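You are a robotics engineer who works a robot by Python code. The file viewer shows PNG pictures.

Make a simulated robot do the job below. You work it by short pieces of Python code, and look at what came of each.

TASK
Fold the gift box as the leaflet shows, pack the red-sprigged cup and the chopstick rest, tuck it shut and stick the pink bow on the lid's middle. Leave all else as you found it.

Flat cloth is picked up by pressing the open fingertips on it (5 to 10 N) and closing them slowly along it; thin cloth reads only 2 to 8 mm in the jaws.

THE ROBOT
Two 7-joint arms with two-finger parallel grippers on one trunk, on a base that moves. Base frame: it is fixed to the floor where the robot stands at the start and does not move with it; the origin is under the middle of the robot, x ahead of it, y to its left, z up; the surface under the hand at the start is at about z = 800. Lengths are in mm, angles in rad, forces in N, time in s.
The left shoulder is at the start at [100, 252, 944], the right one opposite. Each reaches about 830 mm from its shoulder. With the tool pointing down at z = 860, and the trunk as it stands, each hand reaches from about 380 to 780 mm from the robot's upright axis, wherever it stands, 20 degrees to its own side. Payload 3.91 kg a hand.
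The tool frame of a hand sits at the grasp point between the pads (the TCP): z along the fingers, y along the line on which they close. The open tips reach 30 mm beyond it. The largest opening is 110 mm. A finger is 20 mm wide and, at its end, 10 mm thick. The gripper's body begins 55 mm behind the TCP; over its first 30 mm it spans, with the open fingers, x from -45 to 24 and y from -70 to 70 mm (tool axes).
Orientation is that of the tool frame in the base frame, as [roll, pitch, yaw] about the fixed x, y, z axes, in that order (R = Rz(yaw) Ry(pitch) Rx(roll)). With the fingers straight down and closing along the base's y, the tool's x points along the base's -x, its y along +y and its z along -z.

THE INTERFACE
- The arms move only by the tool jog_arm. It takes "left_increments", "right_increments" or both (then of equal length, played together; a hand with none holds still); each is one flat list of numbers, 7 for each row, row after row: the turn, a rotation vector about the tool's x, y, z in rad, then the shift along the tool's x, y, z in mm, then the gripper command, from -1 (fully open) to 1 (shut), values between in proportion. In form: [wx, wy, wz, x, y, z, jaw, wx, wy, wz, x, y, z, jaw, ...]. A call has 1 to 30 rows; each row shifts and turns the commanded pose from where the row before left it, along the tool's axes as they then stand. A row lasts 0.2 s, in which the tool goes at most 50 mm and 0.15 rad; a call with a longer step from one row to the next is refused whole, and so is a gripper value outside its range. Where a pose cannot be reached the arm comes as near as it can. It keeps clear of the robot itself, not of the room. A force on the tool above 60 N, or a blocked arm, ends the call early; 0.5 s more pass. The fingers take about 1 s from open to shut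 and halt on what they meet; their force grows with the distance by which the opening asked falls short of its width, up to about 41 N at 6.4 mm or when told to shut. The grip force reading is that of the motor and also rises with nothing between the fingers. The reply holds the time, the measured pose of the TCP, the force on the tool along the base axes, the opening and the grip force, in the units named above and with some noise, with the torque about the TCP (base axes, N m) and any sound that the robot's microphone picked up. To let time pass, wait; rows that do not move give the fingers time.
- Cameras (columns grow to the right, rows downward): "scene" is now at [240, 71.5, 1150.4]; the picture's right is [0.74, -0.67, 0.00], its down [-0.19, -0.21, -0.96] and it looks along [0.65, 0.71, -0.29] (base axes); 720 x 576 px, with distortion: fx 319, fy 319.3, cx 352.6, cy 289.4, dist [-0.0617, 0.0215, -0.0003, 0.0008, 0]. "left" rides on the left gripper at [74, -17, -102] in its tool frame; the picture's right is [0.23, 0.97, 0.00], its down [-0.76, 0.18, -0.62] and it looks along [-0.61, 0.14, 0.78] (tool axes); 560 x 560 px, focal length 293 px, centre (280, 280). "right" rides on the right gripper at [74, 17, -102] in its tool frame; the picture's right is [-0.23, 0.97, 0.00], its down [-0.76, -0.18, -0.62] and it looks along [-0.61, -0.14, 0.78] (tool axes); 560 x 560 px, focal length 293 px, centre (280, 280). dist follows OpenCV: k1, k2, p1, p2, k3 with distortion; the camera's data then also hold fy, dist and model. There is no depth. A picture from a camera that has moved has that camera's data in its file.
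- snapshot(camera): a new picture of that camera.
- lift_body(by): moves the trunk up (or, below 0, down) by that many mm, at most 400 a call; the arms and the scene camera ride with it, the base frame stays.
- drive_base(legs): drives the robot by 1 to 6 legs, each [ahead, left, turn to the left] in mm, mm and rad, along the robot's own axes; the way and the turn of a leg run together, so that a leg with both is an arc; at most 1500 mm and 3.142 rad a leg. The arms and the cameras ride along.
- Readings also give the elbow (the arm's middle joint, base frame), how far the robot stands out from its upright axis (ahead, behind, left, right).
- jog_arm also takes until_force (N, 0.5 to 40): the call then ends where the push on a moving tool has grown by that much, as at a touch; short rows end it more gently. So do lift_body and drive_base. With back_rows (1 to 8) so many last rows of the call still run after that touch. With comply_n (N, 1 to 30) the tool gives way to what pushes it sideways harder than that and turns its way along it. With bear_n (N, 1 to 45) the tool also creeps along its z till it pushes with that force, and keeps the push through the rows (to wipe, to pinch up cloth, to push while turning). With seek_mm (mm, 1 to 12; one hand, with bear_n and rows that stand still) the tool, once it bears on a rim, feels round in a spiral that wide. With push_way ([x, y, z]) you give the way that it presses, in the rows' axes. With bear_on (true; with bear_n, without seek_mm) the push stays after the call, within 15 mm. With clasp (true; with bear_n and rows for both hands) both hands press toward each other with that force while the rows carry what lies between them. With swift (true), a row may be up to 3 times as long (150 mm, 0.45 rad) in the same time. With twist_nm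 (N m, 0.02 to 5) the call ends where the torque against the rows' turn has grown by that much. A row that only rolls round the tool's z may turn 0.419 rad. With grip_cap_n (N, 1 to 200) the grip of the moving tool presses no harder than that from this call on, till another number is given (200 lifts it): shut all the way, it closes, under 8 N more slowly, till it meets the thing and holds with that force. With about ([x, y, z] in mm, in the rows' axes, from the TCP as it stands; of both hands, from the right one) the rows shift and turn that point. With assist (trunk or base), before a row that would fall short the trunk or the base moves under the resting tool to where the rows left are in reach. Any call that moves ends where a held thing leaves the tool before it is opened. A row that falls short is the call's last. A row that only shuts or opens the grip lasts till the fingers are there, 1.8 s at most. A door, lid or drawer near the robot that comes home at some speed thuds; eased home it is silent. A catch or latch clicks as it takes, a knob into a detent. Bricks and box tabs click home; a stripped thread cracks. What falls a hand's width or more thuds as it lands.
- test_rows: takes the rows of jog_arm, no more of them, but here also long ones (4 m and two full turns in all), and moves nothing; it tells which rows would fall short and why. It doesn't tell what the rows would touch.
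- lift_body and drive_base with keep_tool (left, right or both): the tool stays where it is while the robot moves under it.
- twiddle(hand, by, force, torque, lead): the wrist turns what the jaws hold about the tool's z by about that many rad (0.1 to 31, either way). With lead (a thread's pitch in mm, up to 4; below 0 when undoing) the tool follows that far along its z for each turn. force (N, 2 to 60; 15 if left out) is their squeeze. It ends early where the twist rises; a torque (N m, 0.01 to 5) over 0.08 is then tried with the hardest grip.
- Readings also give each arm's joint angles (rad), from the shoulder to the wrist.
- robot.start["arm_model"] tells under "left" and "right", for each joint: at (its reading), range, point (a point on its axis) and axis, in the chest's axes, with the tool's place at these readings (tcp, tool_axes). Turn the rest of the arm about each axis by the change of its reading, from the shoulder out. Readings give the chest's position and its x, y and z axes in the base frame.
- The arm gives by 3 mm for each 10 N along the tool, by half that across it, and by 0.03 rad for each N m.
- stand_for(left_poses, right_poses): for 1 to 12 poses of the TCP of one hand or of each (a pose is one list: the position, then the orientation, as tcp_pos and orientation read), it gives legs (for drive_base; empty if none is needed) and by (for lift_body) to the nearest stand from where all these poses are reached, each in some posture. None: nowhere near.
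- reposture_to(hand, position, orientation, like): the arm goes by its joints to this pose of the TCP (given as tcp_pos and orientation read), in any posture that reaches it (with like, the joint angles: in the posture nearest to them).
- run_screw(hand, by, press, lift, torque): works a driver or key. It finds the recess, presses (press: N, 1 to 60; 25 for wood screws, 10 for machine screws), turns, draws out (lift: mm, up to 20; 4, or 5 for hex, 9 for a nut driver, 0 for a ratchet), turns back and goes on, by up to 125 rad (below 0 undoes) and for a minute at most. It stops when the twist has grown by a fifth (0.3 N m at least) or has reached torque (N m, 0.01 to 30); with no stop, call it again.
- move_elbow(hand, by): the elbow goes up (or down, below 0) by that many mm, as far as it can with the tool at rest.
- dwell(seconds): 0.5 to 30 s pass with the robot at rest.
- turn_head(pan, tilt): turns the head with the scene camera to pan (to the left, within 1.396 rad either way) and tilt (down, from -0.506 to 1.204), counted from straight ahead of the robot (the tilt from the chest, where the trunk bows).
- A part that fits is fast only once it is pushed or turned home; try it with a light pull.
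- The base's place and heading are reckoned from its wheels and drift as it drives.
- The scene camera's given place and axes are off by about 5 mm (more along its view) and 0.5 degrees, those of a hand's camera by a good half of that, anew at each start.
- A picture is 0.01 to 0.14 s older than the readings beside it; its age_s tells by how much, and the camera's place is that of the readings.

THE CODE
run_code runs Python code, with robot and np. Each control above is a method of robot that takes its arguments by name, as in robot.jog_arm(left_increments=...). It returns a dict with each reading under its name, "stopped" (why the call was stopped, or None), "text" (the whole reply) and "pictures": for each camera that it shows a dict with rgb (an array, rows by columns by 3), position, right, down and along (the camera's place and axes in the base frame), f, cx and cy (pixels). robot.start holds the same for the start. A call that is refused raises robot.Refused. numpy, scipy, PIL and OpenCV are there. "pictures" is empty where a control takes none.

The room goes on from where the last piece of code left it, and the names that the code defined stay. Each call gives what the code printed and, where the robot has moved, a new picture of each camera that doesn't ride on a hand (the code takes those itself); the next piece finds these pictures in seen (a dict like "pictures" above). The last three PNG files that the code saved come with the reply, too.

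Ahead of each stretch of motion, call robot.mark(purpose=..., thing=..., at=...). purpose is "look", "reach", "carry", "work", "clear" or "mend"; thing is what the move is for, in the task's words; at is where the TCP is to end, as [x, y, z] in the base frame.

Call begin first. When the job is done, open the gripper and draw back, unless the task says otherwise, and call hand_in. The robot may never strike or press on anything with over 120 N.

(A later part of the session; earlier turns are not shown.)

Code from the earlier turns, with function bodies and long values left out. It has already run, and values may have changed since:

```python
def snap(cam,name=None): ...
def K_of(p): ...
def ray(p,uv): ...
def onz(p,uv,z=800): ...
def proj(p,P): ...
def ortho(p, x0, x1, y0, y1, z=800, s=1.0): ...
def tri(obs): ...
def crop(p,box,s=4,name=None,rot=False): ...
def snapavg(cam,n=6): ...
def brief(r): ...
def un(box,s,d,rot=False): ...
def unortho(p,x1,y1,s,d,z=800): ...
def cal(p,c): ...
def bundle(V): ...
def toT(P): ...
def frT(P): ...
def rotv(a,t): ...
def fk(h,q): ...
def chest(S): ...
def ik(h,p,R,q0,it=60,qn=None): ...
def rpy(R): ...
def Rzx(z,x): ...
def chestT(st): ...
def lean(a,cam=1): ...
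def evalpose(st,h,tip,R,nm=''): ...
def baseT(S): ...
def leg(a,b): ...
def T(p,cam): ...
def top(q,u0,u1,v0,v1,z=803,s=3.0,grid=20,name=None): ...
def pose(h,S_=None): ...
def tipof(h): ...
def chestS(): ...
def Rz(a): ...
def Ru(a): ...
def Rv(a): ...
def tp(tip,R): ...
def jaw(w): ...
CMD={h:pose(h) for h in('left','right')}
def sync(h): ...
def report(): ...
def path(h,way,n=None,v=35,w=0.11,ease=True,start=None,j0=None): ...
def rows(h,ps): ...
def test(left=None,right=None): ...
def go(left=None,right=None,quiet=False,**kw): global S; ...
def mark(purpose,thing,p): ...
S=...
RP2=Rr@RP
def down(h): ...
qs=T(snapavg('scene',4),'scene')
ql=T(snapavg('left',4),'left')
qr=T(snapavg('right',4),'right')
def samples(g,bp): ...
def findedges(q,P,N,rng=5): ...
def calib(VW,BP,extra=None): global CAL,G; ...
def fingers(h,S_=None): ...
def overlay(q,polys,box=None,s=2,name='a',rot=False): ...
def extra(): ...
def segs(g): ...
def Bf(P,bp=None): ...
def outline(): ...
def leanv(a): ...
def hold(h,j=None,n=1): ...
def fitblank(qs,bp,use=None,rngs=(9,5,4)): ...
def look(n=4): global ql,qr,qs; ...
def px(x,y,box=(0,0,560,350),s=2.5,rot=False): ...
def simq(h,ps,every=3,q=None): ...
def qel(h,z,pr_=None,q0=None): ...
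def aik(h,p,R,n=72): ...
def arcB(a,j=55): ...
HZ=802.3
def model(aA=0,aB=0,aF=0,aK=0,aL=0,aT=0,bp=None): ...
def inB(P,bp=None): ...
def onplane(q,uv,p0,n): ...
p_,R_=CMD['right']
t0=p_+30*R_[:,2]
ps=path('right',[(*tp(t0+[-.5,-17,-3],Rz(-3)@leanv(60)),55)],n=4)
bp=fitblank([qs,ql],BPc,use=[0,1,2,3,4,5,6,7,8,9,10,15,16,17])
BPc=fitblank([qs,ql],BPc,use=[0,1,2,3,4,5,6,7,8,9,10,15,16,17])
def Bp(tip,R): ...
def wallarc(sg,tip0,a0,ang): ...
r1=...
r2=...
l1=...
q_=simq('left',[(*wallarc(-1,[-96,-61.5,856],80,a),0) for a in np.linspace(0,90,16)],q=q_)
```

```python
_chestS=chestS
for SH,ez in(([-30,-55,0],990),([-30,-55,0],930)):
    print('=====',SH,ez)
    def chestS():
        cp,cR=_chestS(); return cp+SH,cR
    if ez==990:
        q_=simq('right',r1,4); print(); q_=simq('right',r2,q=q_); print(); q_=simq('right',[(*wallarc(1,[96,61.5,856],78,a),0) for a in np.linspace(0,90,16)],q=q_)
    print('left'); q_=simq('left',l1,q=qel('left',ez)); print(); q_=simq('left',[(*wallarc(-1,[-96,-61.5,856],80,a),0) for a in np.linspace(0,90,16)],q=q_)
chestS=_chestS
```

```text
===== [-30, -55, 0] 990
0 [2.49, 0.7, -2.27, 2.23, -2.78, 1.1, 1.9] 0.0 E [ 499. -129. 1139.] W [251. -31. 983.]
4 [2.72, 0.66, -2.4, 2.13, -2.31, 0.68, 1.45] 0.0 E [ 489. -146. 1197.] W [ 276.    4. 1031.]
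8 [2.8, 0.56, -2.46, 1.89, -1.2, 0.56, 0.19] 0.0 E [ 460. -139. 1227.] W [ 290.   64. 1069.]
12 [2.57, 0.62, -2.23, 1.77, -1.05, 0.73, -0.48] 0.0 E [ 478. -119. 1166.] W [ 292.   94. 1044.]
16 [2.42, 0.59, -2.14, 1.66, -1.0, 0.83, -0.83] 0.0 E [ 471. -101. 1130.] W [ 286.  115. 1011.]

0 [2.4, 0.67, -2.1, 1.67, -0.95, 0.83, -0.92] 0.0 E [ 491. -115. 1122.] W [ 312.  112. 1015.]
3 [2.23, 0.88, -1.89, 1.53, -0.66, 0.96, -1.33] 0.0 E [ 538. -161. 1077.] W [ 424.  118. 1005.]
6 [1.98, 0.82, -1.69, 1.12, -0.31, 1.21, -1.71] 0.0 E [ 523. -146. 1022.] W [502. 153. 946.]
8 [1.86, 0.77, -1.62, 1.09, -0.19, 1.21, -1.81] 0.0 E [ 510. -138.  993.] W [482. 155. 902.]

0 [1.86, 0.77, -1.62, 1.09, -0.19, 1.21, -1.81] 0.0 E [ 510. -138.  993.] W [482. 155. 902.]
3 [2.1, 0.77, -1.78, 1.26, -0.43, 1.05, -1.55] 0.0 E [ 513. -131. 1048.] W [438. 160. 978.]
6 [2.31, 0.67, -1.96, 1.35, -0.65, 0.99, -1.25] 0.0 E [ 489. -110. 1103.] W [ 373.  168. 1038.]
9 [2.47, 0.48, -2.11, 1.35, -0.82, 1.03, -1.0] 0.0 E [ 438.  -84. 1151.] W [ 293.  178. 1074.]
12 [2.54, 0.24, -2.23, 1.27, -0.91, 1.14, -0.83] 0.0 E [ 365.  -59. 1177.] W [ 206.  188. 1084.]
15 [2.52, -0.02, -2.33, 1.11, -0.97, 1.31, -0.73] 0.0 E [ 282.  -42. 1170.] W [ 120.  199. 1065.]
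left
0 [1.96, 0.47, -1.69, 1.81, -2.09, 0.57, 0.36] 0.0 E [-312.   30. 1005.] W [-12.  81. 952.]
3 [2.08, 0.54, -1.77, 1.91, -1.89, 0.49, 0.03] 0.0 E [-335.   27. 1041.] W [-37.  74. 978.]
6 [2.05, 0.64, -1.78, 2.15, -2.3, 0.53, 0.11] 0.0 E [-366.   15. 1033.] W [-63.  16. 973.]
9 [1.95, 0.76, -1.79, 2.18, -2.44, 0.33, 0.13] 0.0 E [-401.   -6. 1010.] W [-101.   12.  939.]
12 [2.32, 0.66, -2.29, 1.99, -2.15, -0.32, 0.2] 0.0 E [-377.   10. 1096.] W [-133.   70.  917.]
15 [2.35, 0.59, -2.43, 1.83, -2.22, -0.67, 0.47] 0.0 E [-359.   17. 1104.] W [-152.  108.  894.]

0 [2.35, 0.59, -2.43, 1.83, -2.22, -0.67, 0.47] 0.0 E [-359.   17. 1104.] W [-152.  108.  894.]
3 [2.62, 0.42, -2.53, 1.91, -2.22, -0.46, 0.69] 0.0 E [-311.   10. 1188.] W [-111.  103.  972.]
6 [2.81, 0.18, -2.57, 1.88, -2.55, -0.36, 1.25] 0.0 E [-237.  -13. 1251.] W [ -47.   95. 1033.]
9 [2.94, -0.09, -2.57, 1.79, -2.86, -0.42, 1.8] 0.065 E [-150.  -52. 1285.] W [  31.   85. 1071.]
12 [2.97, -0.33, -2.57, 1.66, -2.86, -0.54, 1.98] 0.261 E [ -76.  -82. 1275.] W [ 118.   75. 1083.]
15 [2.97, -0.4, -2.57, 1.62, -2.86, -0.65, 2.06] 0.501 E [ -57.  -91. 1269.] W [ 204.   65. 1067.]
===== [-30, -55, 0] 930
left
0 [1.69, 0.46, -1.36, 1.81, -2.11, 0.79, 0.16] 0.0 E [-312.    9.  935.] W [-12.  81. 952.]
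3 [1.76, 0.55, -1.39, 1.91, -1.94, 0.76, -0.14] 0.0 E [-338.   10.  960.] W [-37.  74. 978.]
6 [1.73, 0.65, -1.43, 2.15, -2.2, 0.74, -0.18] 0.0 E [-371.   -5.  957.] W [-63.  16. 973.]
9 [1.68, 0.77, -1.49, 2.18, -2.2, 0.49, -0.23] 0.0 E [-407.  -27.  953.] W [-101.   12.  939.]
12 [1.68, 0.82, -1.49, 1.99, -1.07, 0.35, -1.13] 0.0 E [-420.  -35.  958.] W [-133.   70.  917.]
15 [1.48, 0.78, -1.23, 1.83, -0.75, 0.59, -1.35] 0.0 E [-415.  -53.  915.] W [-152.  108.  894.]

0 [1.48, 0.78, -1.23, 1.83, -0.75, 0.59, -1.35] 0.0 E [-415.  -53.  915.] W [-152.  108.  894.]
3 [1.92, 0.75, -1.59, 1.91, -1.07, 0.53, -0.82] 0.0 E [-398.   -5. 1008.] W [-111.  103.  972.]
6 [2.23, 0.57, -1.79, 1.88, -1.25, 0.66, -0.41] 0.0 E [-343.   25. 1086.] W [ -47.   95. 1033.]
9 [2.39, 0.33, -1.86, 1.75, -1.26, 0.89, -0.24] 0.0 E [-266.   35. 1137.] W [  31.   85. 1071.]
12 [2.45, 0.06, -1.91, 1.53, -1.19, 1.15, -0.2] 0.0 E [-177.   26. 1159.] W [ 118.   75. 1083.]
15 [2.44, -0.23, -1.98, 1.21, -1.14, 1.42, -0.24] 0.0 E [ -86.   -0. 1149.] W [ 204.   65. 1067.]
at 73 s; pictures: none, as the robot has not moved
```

```python
r1=path('right',[(*Bp([70,15,875],Rz(40)@leanv(25)),85),(*Bp([28,-2,835],lean(25,-1)),80)])
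CMD['left']=tp([155,137,803.5],RP2)
l1=path('left',[(*tp([154,137,822],RP2),70)],n=2); l1+=path('left',[(*tp([140,90,865],Ru(15)@Rz(8)@lean(-50,1)),105)],n=len(r1)-2,start=l1[-1][:2])
mark('reach','gift box bottom panel',r1[-1][0]); go(left=l1,right=r1)
a=baseT(S); S=robot.drive_base(legs=[leg(a,a+[-35,-55,0])],keep_tool='right'); sync('left'); report(); print(baseT(S),S['stands out'])
mark('reach','gift box near side flap',CMD['left'][0])
S=robot.move_elbow(hand='left',by=float(935-S['left_elbow'][2])); report()
look(); BPc=fitblank([qs,ql,qr],BPc,use=[0,1,2,3,4,5,6,7,8,9,10,15,16,17])
overlay(ql,model(aB=58).values(),(0,0,560,350),2.5,'a',True); overlay(qr,model(aB=58).values(),(0,0,560,350),2.5,'b')
```

```text
t 77.4 stopped None ["left joints allow a turn about the tool's z of: [4.189, -3.665]", "right joints allow a turn about the tool's z of: [4.014, -2.443]"]
l tip [140.2  89.4 865.1] err [ 0.1 -0.6  0.1] [-0.1 -0.1  0.2] F [ 0.1  0.5 -0.2] M [0.01, -0.0, 0.0] open 105.8 0.0 elb [-334.   75. 1024.] q [2.02, 0.63, -1.69, 2.28, -2.44, 0.76, 0.57]
r tip [194.  126.8 836.6] err [0.8 1.  1.6] [-0.1  0.   0.1] F [ 0.7  0.3 -0.1] M [-0.03, -0.01, 0.02] open 80.1 0.1 elb [ 525.  -60. 1114.] q [2.36, 0.7, -1.94, 1.92, -1.26, 0.92, -0.52]
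t 79.3 stopped None []
l tip [105.8  36.3 865.7] err [0. 0. 0.] [0. 0. 0.] F [ 1.  -0.3  0.4] M [0.02, -0.04, 0.07] open 105.8 0.2 elb [-368.   20. 1026.] q [2.01, 0.63, -1.69, 2.28, -2.45, 0.77, 0.57]
r tip [193.2 127.4 838.1] err [-0.1  1.6  3.1] [-0.1  0.   0.1] F [ 0.3  0.9 -0.7] M [-0.0, -0.01, -0.04] open 80.1 0.0 elb [ 489. -111. 1102.] q [2.31, 0.68, -1.9, 1.68, -1.15, 1.0, -0.74]
[   6.6 -394.1   82.2] [601.0, 312.0, 489.0, 515.0]
t 80.3 stopped None []
l tip [105.1  37.6 866.1] err [-0.7  1.4  0.4] [-0.2 -0.1 -0.2] F [ 0.8 -0.1  0.2] M [0.0, 0.01, 0.0] open 105.8 0.1 elb [-367.   -2.  939.] q [1.66, 0.61, -1.32, 2.28, -2.37, 0.97, 0.27]
r tip [193.5 126.4 836. ] err [0.2 0.5 1. ] [-0.1  0.   0.1] F [-0.3  0.9  0.3] M [0.0, -0.02, -0.02] open 80.1 0.1 elb [ 489. -108. 1101.] q [2.31, 0.68, -1.9, 1.68, -1.15, 1.0, -0.74]
blank [165.18, 129.75, -6.33] [57, 38, 31] 0.84
at 80 s; pictures: scene, a.png, b.png
```

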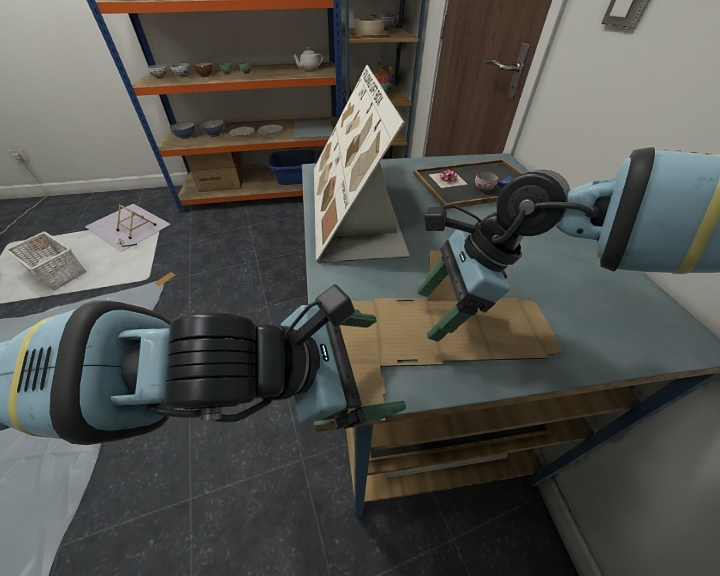

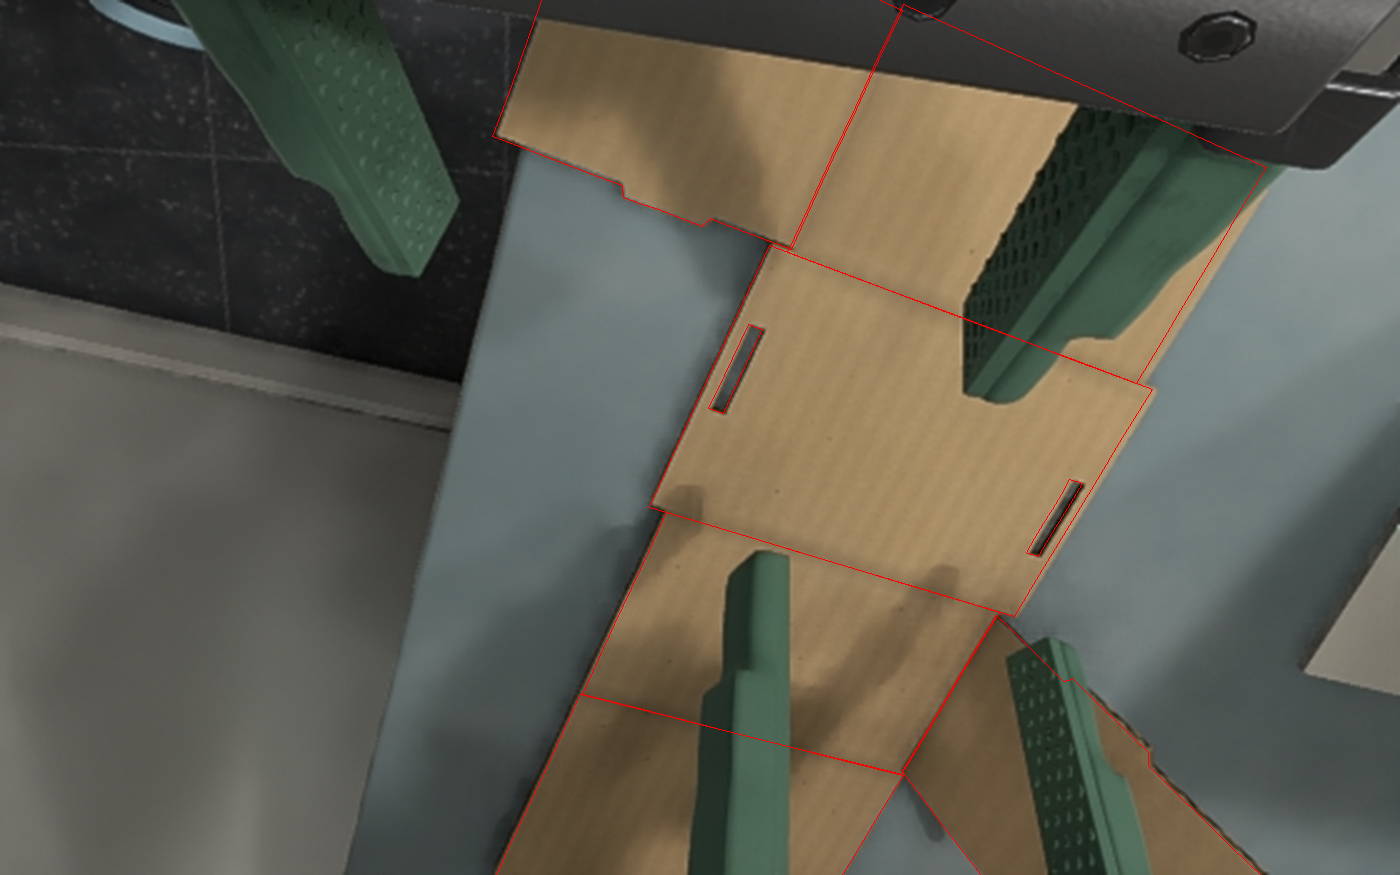

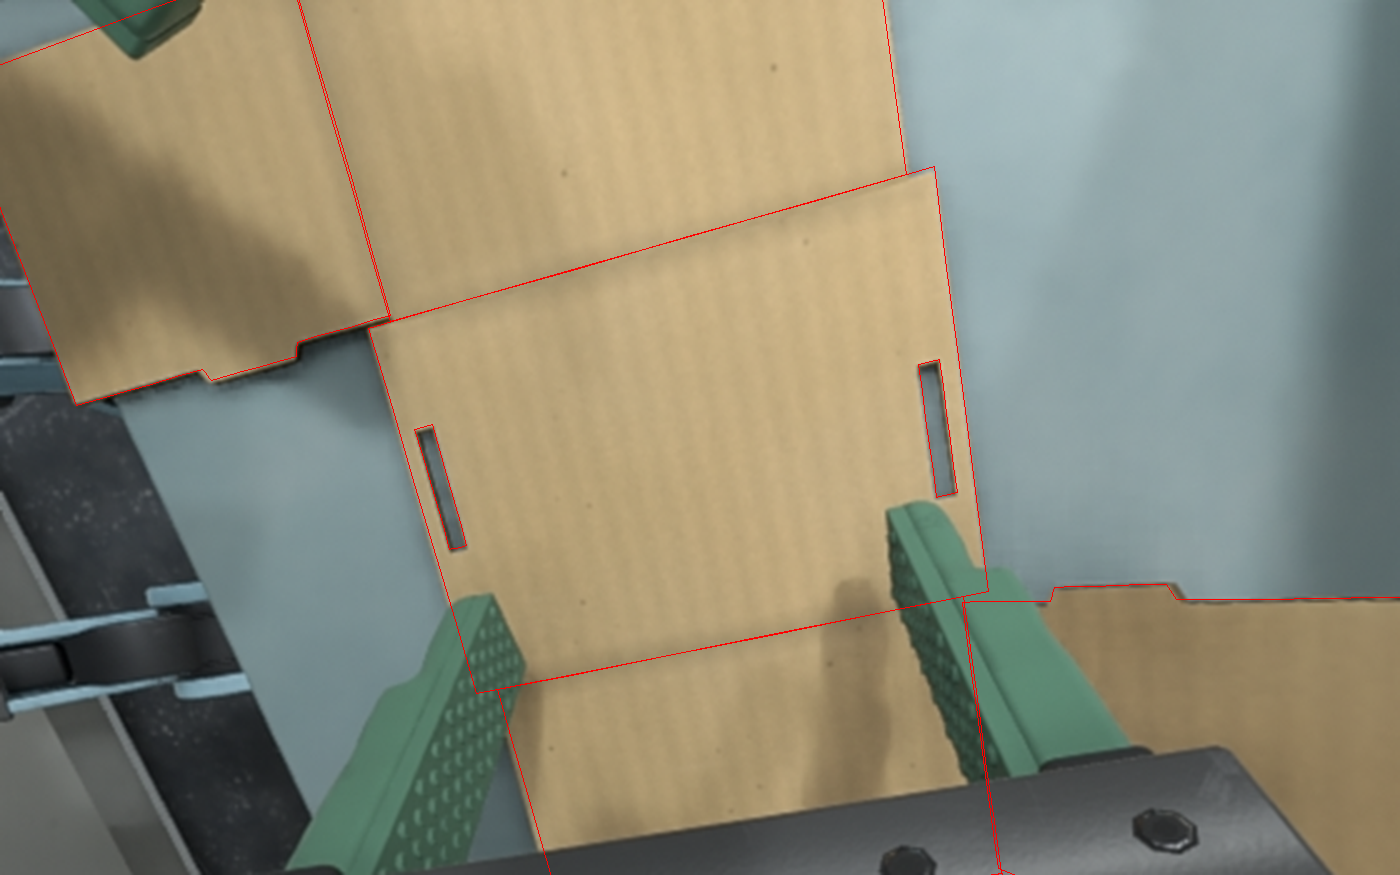

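```python
print(inB(onz(qr,[px(118,403)],800)),inB(onz(ql,[px(520,147,rot=True)],800)))
def cpose(c,tilt,ln,w):
    R=Rz(BPc[2])@Ru(tilt)@lean(ln,1); return (Bf(c)-R@[-10,w/2,30],R,w)
l1=path('left',[cpose([-55,-170,815],30,-50,110),cpose([-55,-160,790],40,-50,110),cpose([-55,-147,789.5],40,-50,110)],n=9); simq('left',l1,4)
r1=path('right',[(*Bp([26,-6,810],lean(25,-1)),80)],n=5); r1+=path('right',[(*Bp([26,-6,801.5],lean(25,-1)),80)],n=4,start=r1[-1][:2])
test(l1,r1)
mark('reach','gift box near side flap',l1[-1][0]); go(left=l1,right=r1)
look(2); overlay(ql,list(model(aB=58).values())+fingers('left'),(280,150,560,350),5,'a',True); overlay(qr,list(model(aB=58).values())+fingers('left'),(0,0,560,350),2.5,'b')
```

```text
[[ -46.9 -141.8  800. ]] [[ -47.7 -144.   800. ]]
0 [1.66, 0.62, -1.34, 2.3, -2.39, 0.96, 0.25] 0.0 E [-366.   -3.  938.] W [-63. -25. 993.]
4 [1.67, 0.65, -1.43, 2.34, -2.48, 0.87, 0.04] 0.0 E [-376.   -8.  940.] W [-71. -41. 974.]
8 [1.59, 0.66, -1.47, 2.31, -2.73, 0.82, -0.03] 0.0 E [-380.  -19.  920.] W [-73. -46. 939.]
test: every row is in reach
t 82.6 stopped None ["left joints allow a turn about the tool's z of: [3.316, -4.189]", "right joints allow a turn about the tool's z of: [4.189, -2.269]"]
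l tip [103.9  26.3 830. ] err [-0.9  0.4 -0.8] [ 0.1 -0.1 -0.2] F [ 0.4 -0.2 -1. ] M [-0.02, 0.02, 0.01] open 110.0 0.0 elb [-384.  -22.  919.] q [1.59, 0.66, -1.47, 2.31, -2.72, 0.81, -0.04]
r tip [192.1 122.3 806.1] err [1.8 1.4 4.6] [0.  0.1 0. ] F [-2.2 -0.3  5.5] M [-0.01, 0.07, -0.01] open 80.0 0.1 elb [ 486. -106. 1085.] q [2.26, 0.68, -1.92, 1.69, -1.19, 0.95, -0.75]
at 83 s; pictures: scene, a.png, b.png
```

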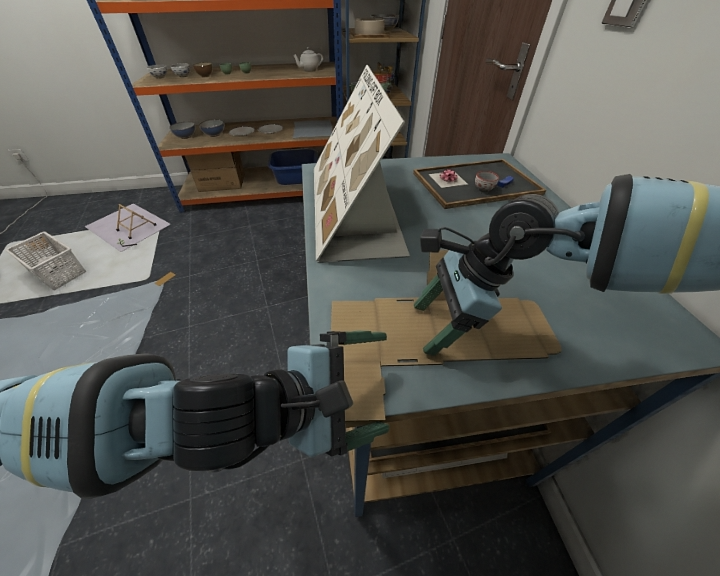

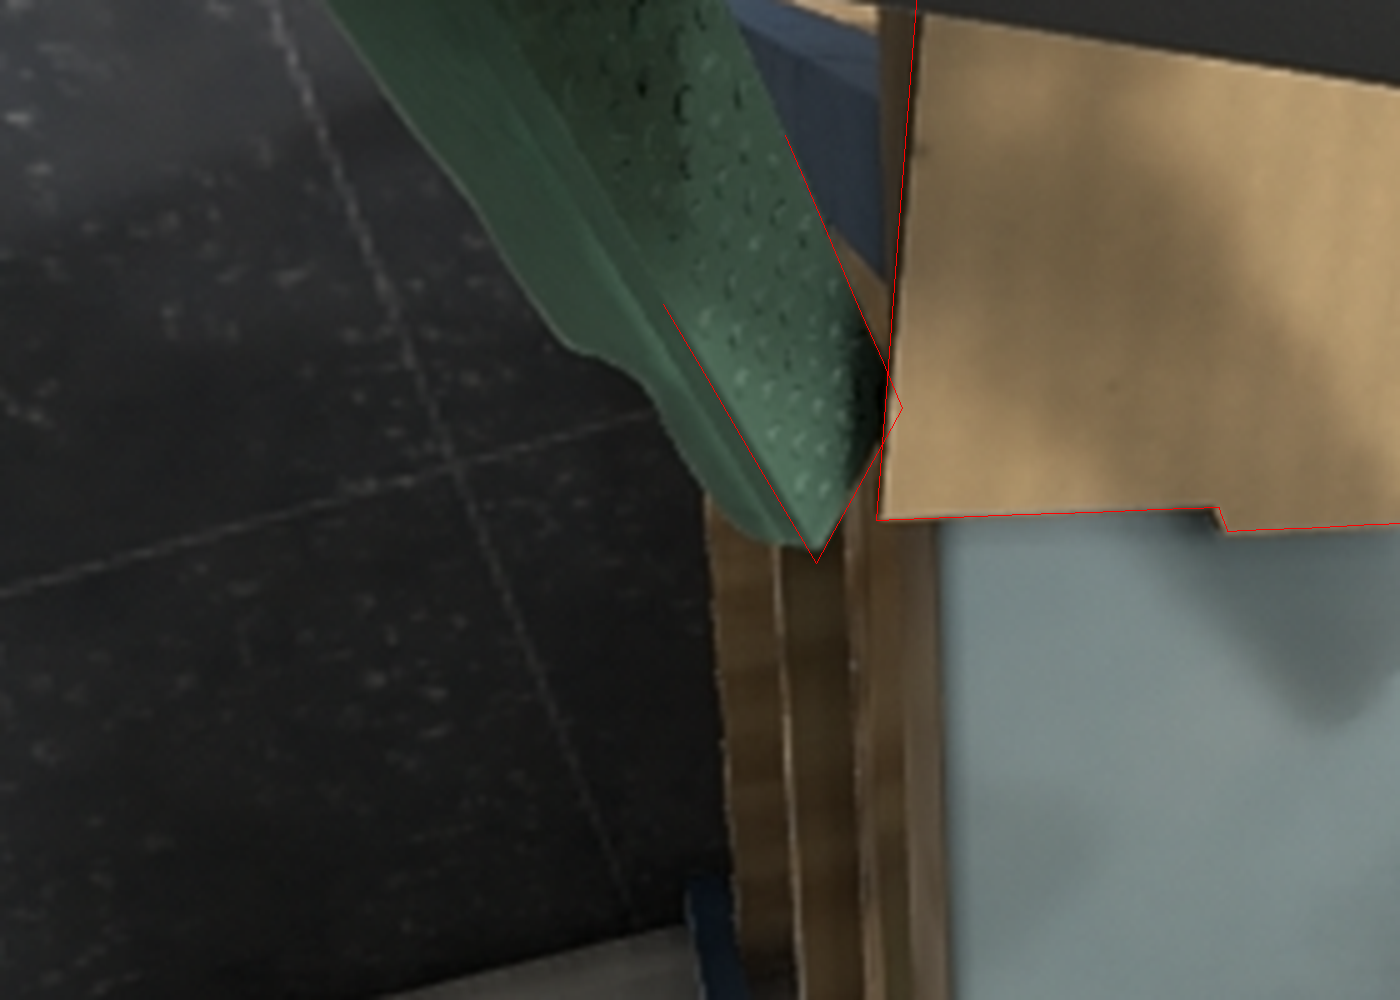

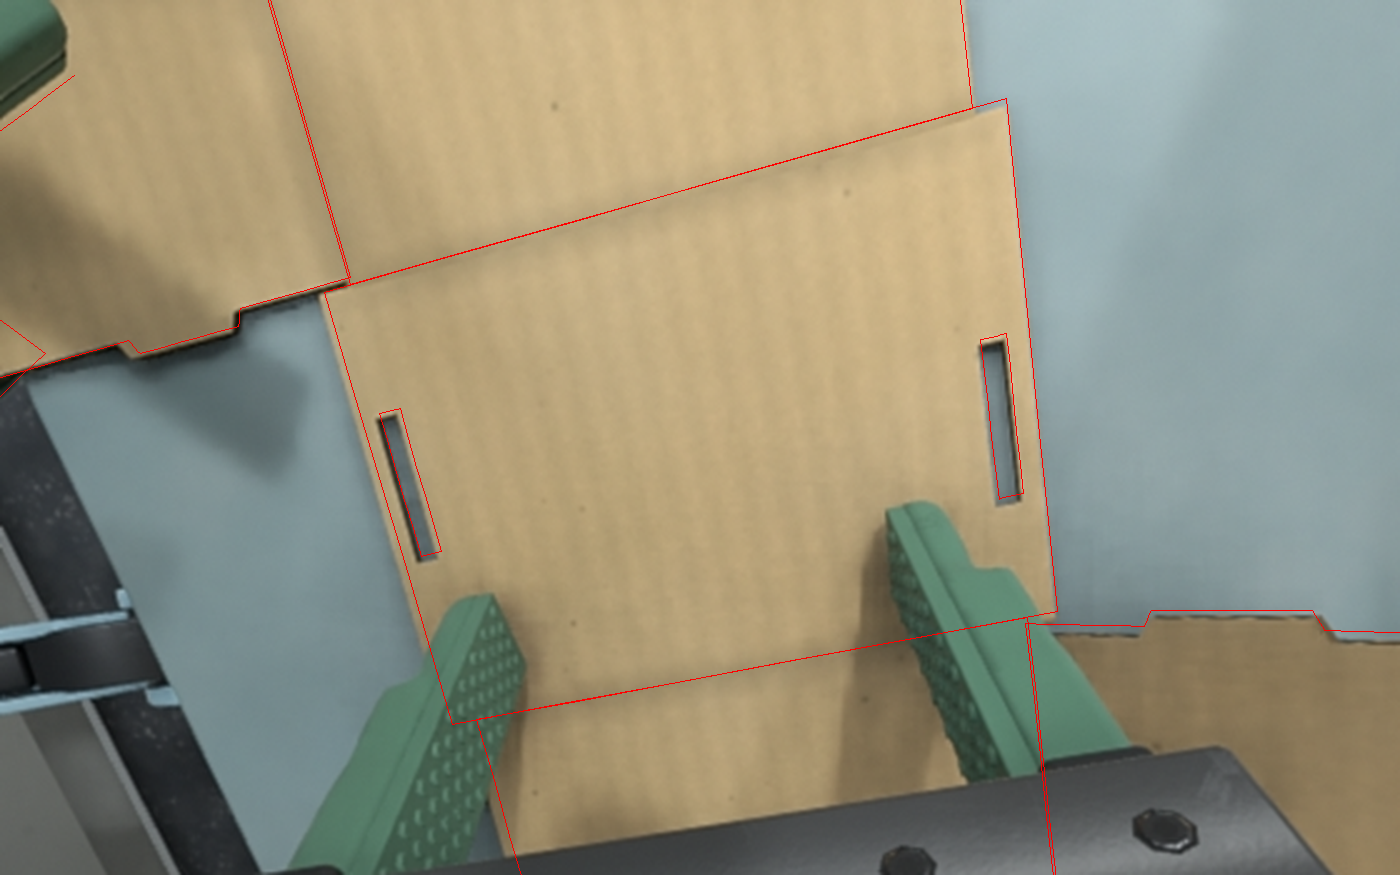

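```python
def foldA(f):
    t=min(40,90-f); d=np.interp(f,[0,8,50,62,90],[7,9,17,26,54]); ln=np.interp(f,[25,90],[-50,-80]); w=np.interp(f,[50,90],[110,20]); x=np.interp(f,[10,50,90],[-55,-66,-93.5])
    a=np.radians(f); e=np.array([x,-61.5-90*np.cos(a)-1.3*np.sin(a),801.3+90*np.sin(a)-1.3*np.cos(a)]); tr=np.radians(t)
    return cpose(e-d*np.array([0,-np.sin(tr),np.cos(tr)]),t,ln,w)
fs=[0,3,7,12,18,24,30,36,42,48,53,58,62,66,70,74,78,82,85,88,90]
l1=[foldA(f) for f in fs]; q_=simq('left',l1,4)
r1=[(*Bp([26,-6,798],lean(25,-1)),80)]*len(l1)
if test(l1,r1):
    mark('work','gift box near side flap',l1[-1][0]); go(left=l1,right=r1)
    look(); BPc=fitblank([qs,ql,qr],BPc,use=[5,6,7,8,9,10,15,16])
    overlay(ql,list(model(aA=90,aB=58).values())+fingers('left'),(0,0,560,350),2.5,'a',True); overlay(qr,list(model(aA=90,aB=58).values())+fingers('left'),(0,0,560,350),2.5,'b')
```

```text
0 [1.6, 0.66, -1.46, 2.31, -2.71, 0.83, -0.04] 0.0 E [-379.  -19.  922.] W [-73. -46. 944.]
4 [1.67, 0.66, -1.44, 2.33, -2.62, 0.85, -0.04] 0.0 E [-380.  -11.  940.] W [-74. -39. 969.]
8 [1.75, 0.75, -1.44, 2.26, -2.43, 0.59, -0.17] 0.0 E [-404.  -14.  966.] W [-95.  -0. 980.]
12 [2.09, 0.77, -1.85, 2.07, -1.56, 0.1, -0.72] 0.0 E [-408.   -1. 1044.] W [-117.   60.  960.]
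16 [1.67, 0.78, -1.43, 1.9, -0.87, 0.42, -1.35] 0.0 E [-415.  -27.  952.] W [-135.   99.  920.]
20 [1.52, 0.77, -1.31, 1.81, -0.68, 0.55, -1.41] 0.0 E [-413.  -42.  920.] W [-147.  111.  885.]
test: every row is in reach
t 87.4 stopped None ["left joints allow a turn about the tool's z of: [1.92, -5.76]", "right joints allow a turn about the tool's z of: [4.189, -2.269]"]
l tip [ 68.5  87.5 846.9] err [ 0.3  0.  -0.4] [-0.1 -0.3  0.1] F [-0.7 -0.7  0.6] M [-0.0, -0.01, -0.01] open 43.7 1.0 elb [-413.  -46.  910.] q [1.48, 0.76, -1.25, 1.8, -0.74, 0.57, -1.38]
r tip [192.  122.5 805.9] err [1.7 1.5 7.9] [0.  0.1 0. ] F [ 0.8 -1.5 13.4] M [-0.09, 0.02, 0.02] open 80.0 0.1 elb [ 487. -107. 1088.] q [2.26, 0.68, -1.92, 1.69, -1.19, 0.95, -0.75]
blank [166.07, 129.66, -6.34] [44, 29, 13] 1.01
at 88 s; pictures: scene, a.png, b.png
```

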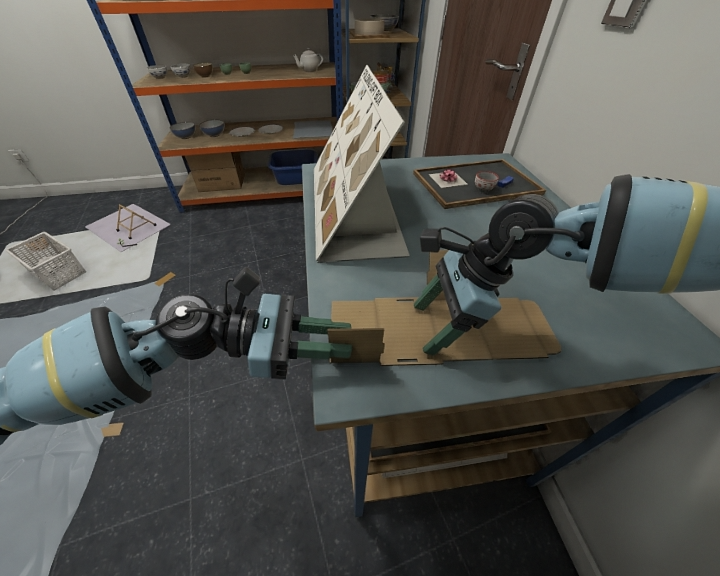

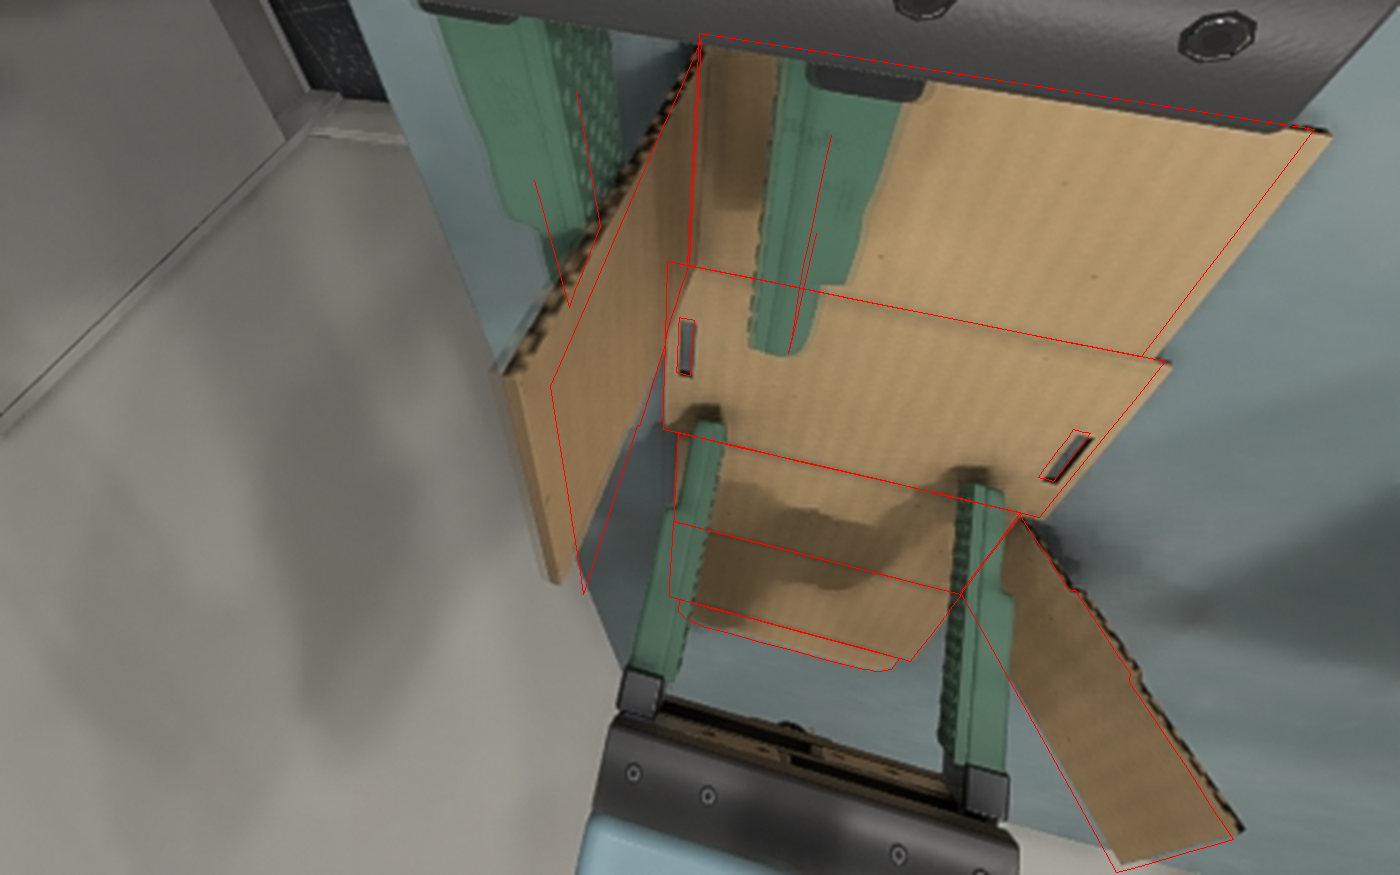

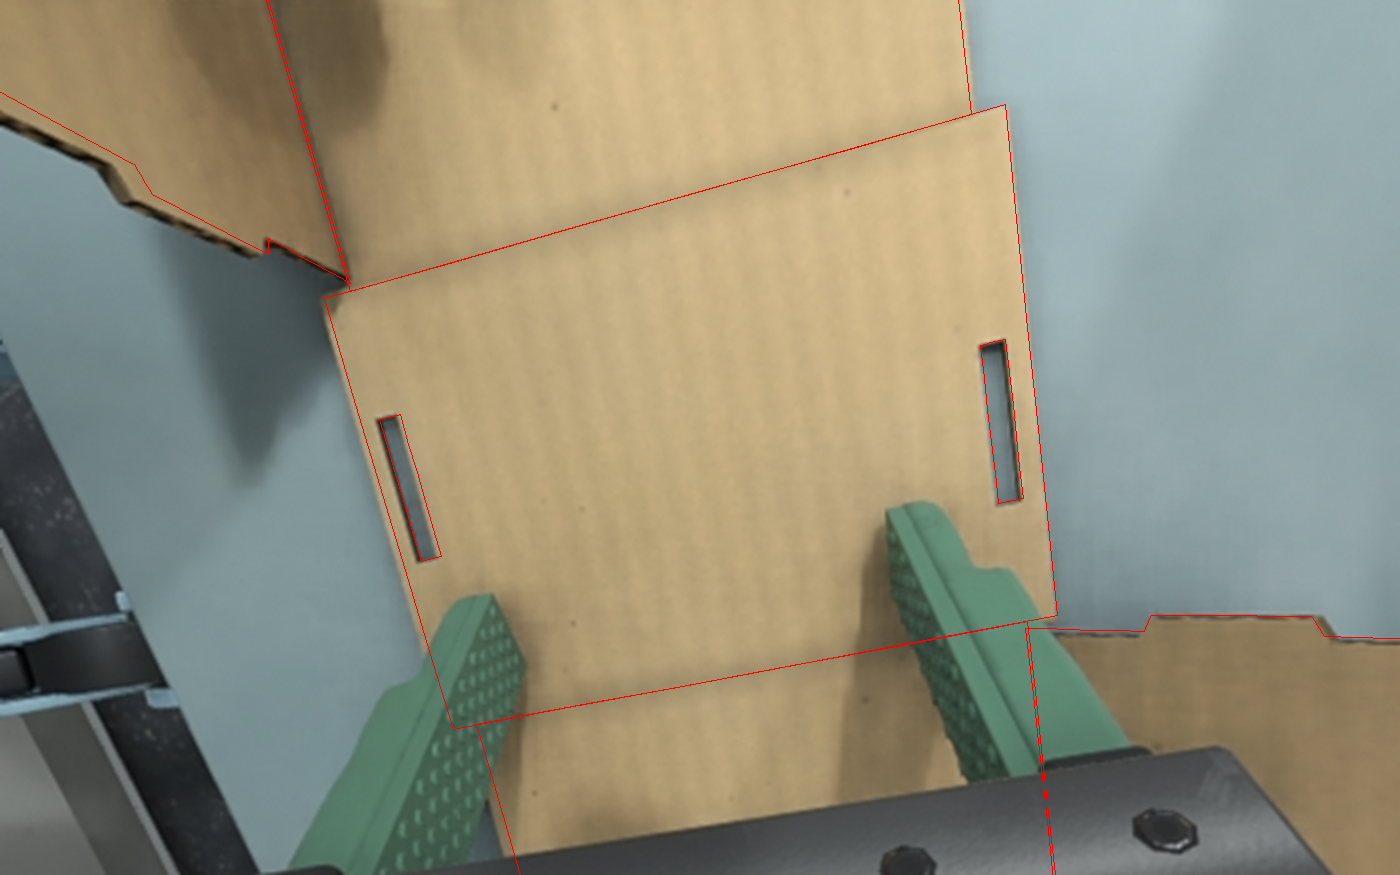

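```python
tA=[-92,-61,847.2]
l1=path('left',[(*wallarc(-1,tA,80,0),0)],n=3); l1=[(p,R,0) for p,R,j in l1]; l1+=[l1[-1]]*4
go(left=l1,grip_cap_n=30)
look(); bl=fitblank([ql],BPc,use=[5,6,7,8,9,10,15,16,17]); br=fitblank([qr,qs],BPc,use=[5,6,7,8,9,10,15,16,17])
overlay(ql,list(model(aA=90,aB=58).values())+fingers('left'),(0,0,560,350),2.5,'a',True); overlay(qr,list(model(aA=90,aB=58).values())+fingers('left'),(0,0,560,350),2.5,'b')
tB=[92,61,852]
r2=path('right',[(*Bp([28,-6,822],lean(25,-1)),80),(*Bp([75,-8,850],lean(45,-1)),100),(*Bp([140,5,860],lean(58,-1)),110),(*Bp([140,55,858],lean(68,-1)),110),(*Bp([125,61,855],lean(74,-1)),110),(*Bp(tB,lean(77,-1)),100)],v=22)
simq('right',r2); test(right=r2)
```

```text
t 89.7 stopped None ['left_mean force: [0.81, 2.44, 0.04]', 'right_mean force: [0.81, -1.42, 13.49]', "left joints allow a turn about the tool's z of: [1.92, -5.76]"]
l tip [ 68.2  78.4 847. ] err [ 0.3 -0.9 -0.3] [ 0.1 -0.2  0.1] F [ 1.3  2.8 -0.2] M [0.17, 0.03, 0.05] open 2.3 25.7 elb [-417.  -48.  911.] q [1.48, 0.77, -1.26, 1.84, -0.75, 0.55, -1.36]
r tip [191.7 122.5 806. ] err [1.5 1.6 7.9] [0.  0.3 0.2] F [ 0.9 -1.9 12.9] M [-0.13, 0.06, 0.08] open 80.0 0.0 elb [ 487. -107. 1088.] q [2.26, 0.68, -1.92, 1.69, -1.19, 0.95, -0.75]
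blank [170.54, 131.86, -6.62] [34] 0.33
blank [165.78, 129.32, -6.22] [14, 47] 0.95
0 [2.27, 0.68, -1.92, 1.7, -1.19, 0.96, -0.74] 0.0 E [ 487. -108. 1092.] W [ 285.  110. 1012.]
3 [2.19, 0.87, -1.8, 1.7, -1.0, 0.95, -1.0] 0.0 E [ 528. -151. 1070.] W [ 360.  101. 1013.]
6 [2.01, 1.01, -1.63, 1.53, -0.67, 1.07, -1.42] 0.0 E [ 555. -194. 1037.] W [469.  98. 984.]
9 [1.87, 0.85, -1.52, 1.11, -0.41, 1.27, -1.69] 0.0 E [ 523. -153. 1002.] W [513. 148. 935.]
12 [1.79, 0.77, -1.47, 1.1, -0.32, 1.23, -1.75] 0.0 E [ 506. -141.  979.] W [477. 156. 901.]
test: every row is in reach
at 90 s; pictures: scene, a.png, b.png
```

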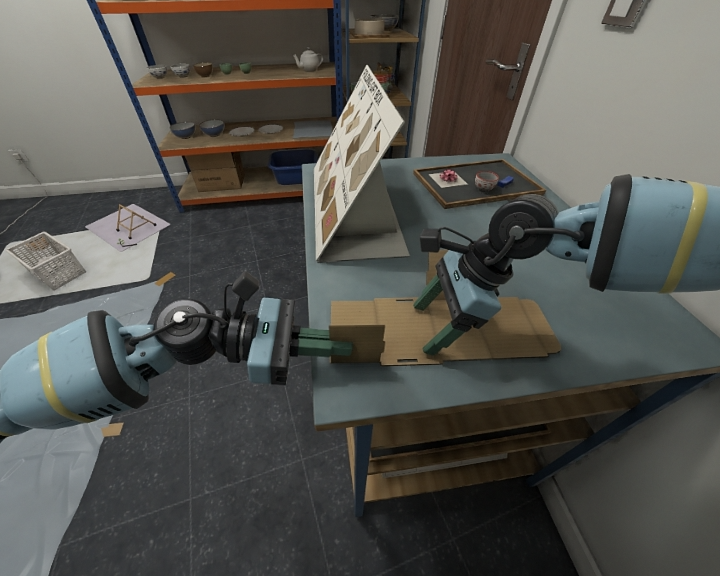

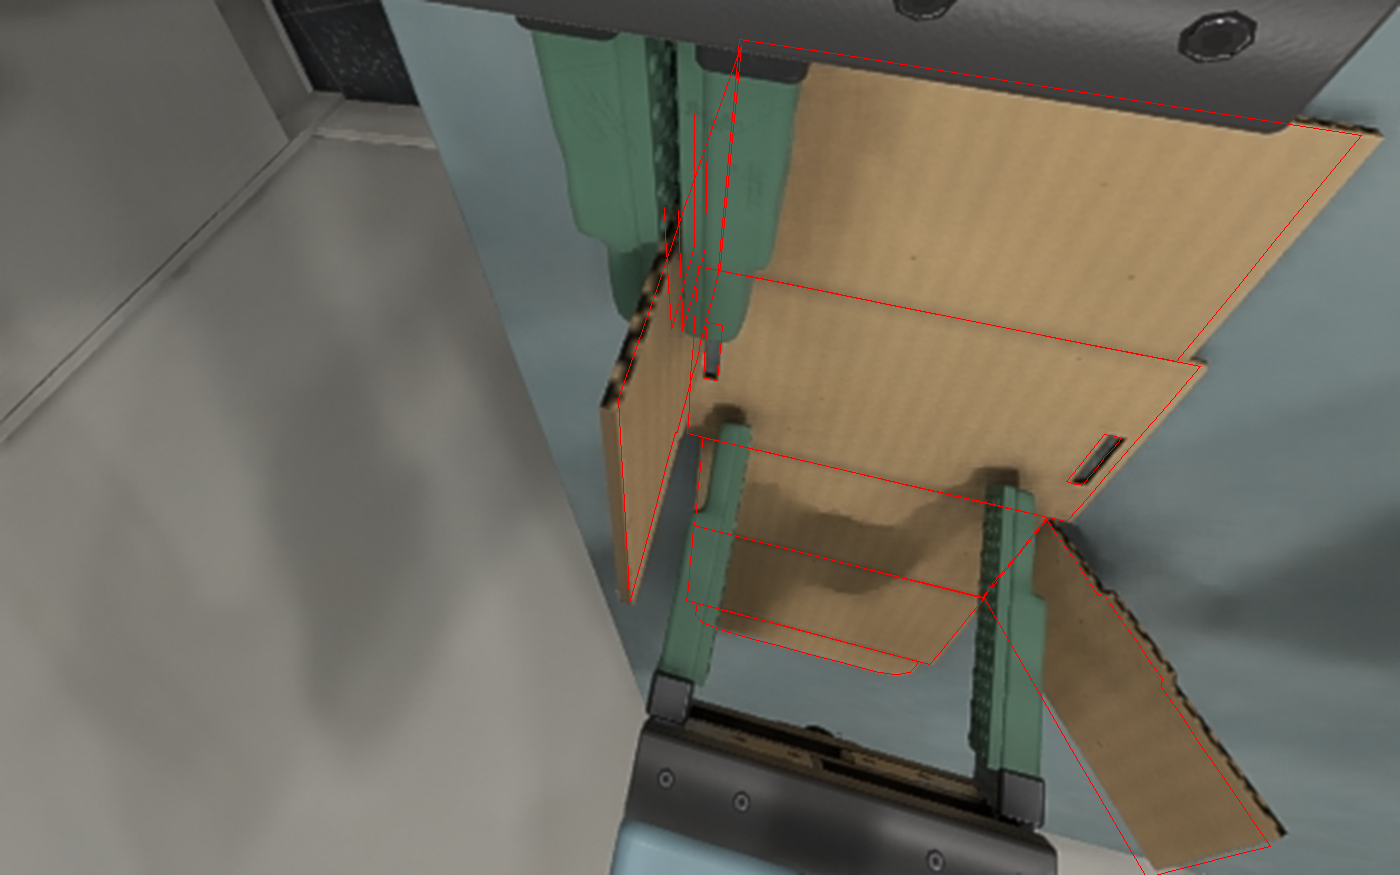

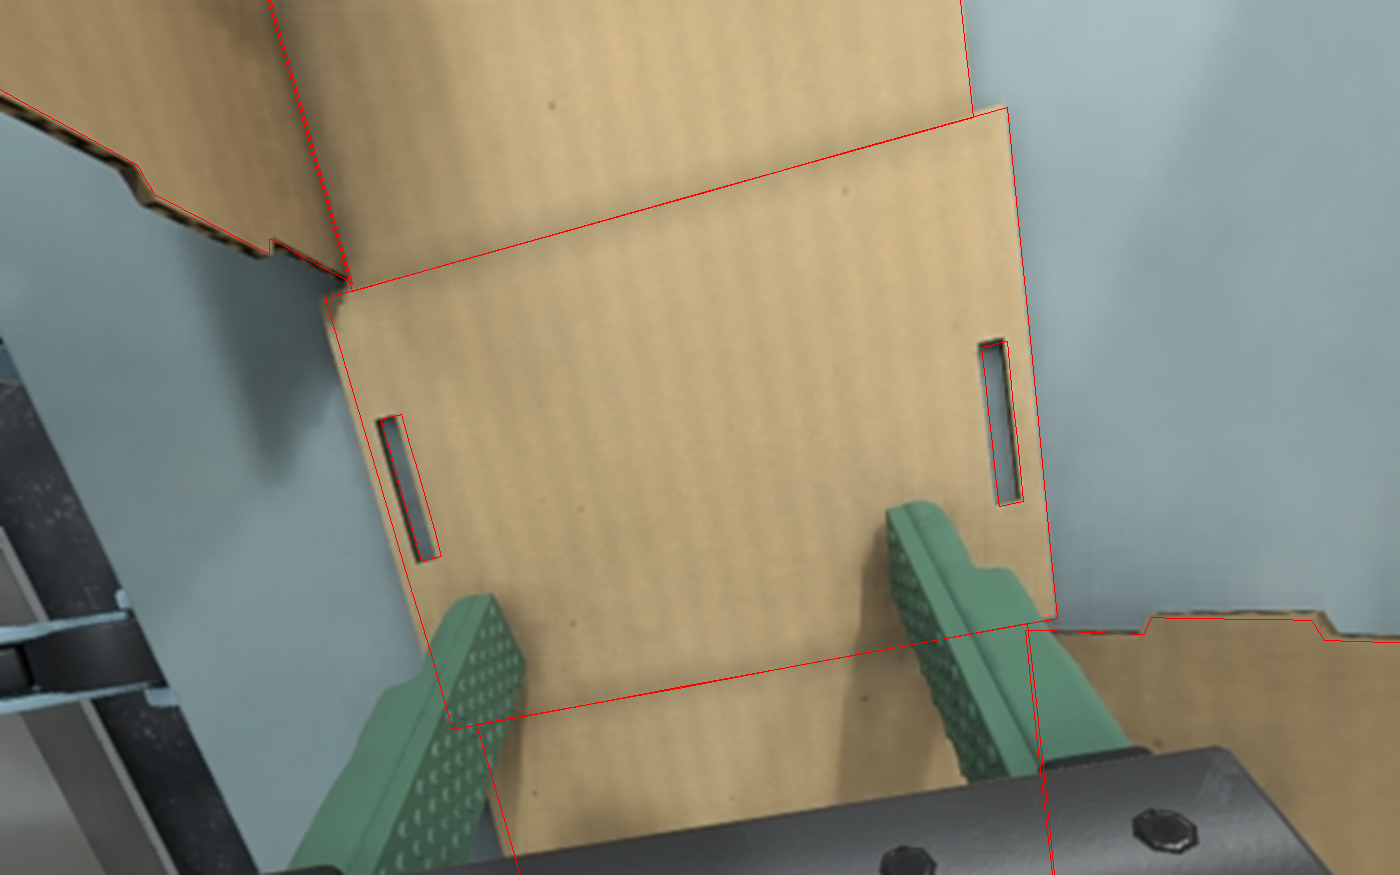

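```python
r2=path('right',[(*Bp([28,-6,825],lean(25,-1)),80),(*Bp([55,12,888],lean(36,-1)),105),(*Bp([88,69,900],lean(54,-1)),110),(*Bp([96,69,875],lean(68,-1)),110),(*Bp([94,65,855],lean(77,-1)),110)],v=22)
simq('right',r2)
if test(right=r2):
    mark('reach','gift box far side flap',r2[-1][0]); go(right=r2)
    look(); bl=fitblank([ql],BPc,use=[5,6,7,8,9,10,15,16,17]); br=fitblank([qr,qs],BPc,use=[0,5,6,7,8,9,10,15,16,17])
    overlay(ql,list(model(aA=90,aB=58).values()),(0,0,560,350),2.5,'a',True); overlay(qr,list(model(aA=90,aB=58).values()),(0,0,560,350),2.5,'b',True)
```

```text
0 [2.27, 0.68, -1.92, 1.7, -1.19, 0.96, -0.74] 0.0 E [ 487. -108. 1092.] W [ 284.  110. 1012.]
3 [2.28, 0.77, -1.82, 1.66, -1.05, 1.02, -0.88] 0.0 E [ 508. -129. 1096.] W [ 328.  117. 1052.]
6 [2.13, 0.8, -1.64, 1.36, -0.74, 1.13, -1.27] 0.0 E [ 515. -135. 1061.] W [ 418.  157. 1039.]
9 [1.89, 0.79, -1.49, 1.15, -0.47, 1.21, -1.59] 0.0 E [ 510. -137. 1006.] W [472. 165. 957.]
11 [1.77, 0.76, -1.42, 1.07, -0.35, 1.25, -1.72] 0.0 E [ 503. -139.  975.] W [480. 160. 904.]
test: every row is in reach
t 92.6 stopped None ["right joints allow a turn about the tool's z of: [5.061, -1.396]"]
l tip [ 68.1  78.4 847.4] err [ 0.2 -0.9 -0. ] [-0.2 -0.3  0.2] F [-0.2  0.8  0.3] M [0.06, -0.04, 0.01] open 2.4 25.6 elb [-415.  -44.  909.] q [1.47, 0.77, -1.26, 1.84, -0.75, 0.55, -1.36]
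r tip [267.9 184.8 858.1] err [1.3 1.  3.1] [-0.1  0.1  0.1] F [-0.3 -0.1  0. ] M [-0.0, 0.02, 0.01] open 108.6 0.2 elb [ 504. -135.  976.] q [1.78, 0.76, -1.42, 1.07, -0.35, 1.25, -1.72]
blank [168.18, 130.03, -6.77] [55] 0.54
blank [163.49, 130.03, -6.33] [35, 61] 0.84
at 93 s; pictures: scene, a.png, b.png
```

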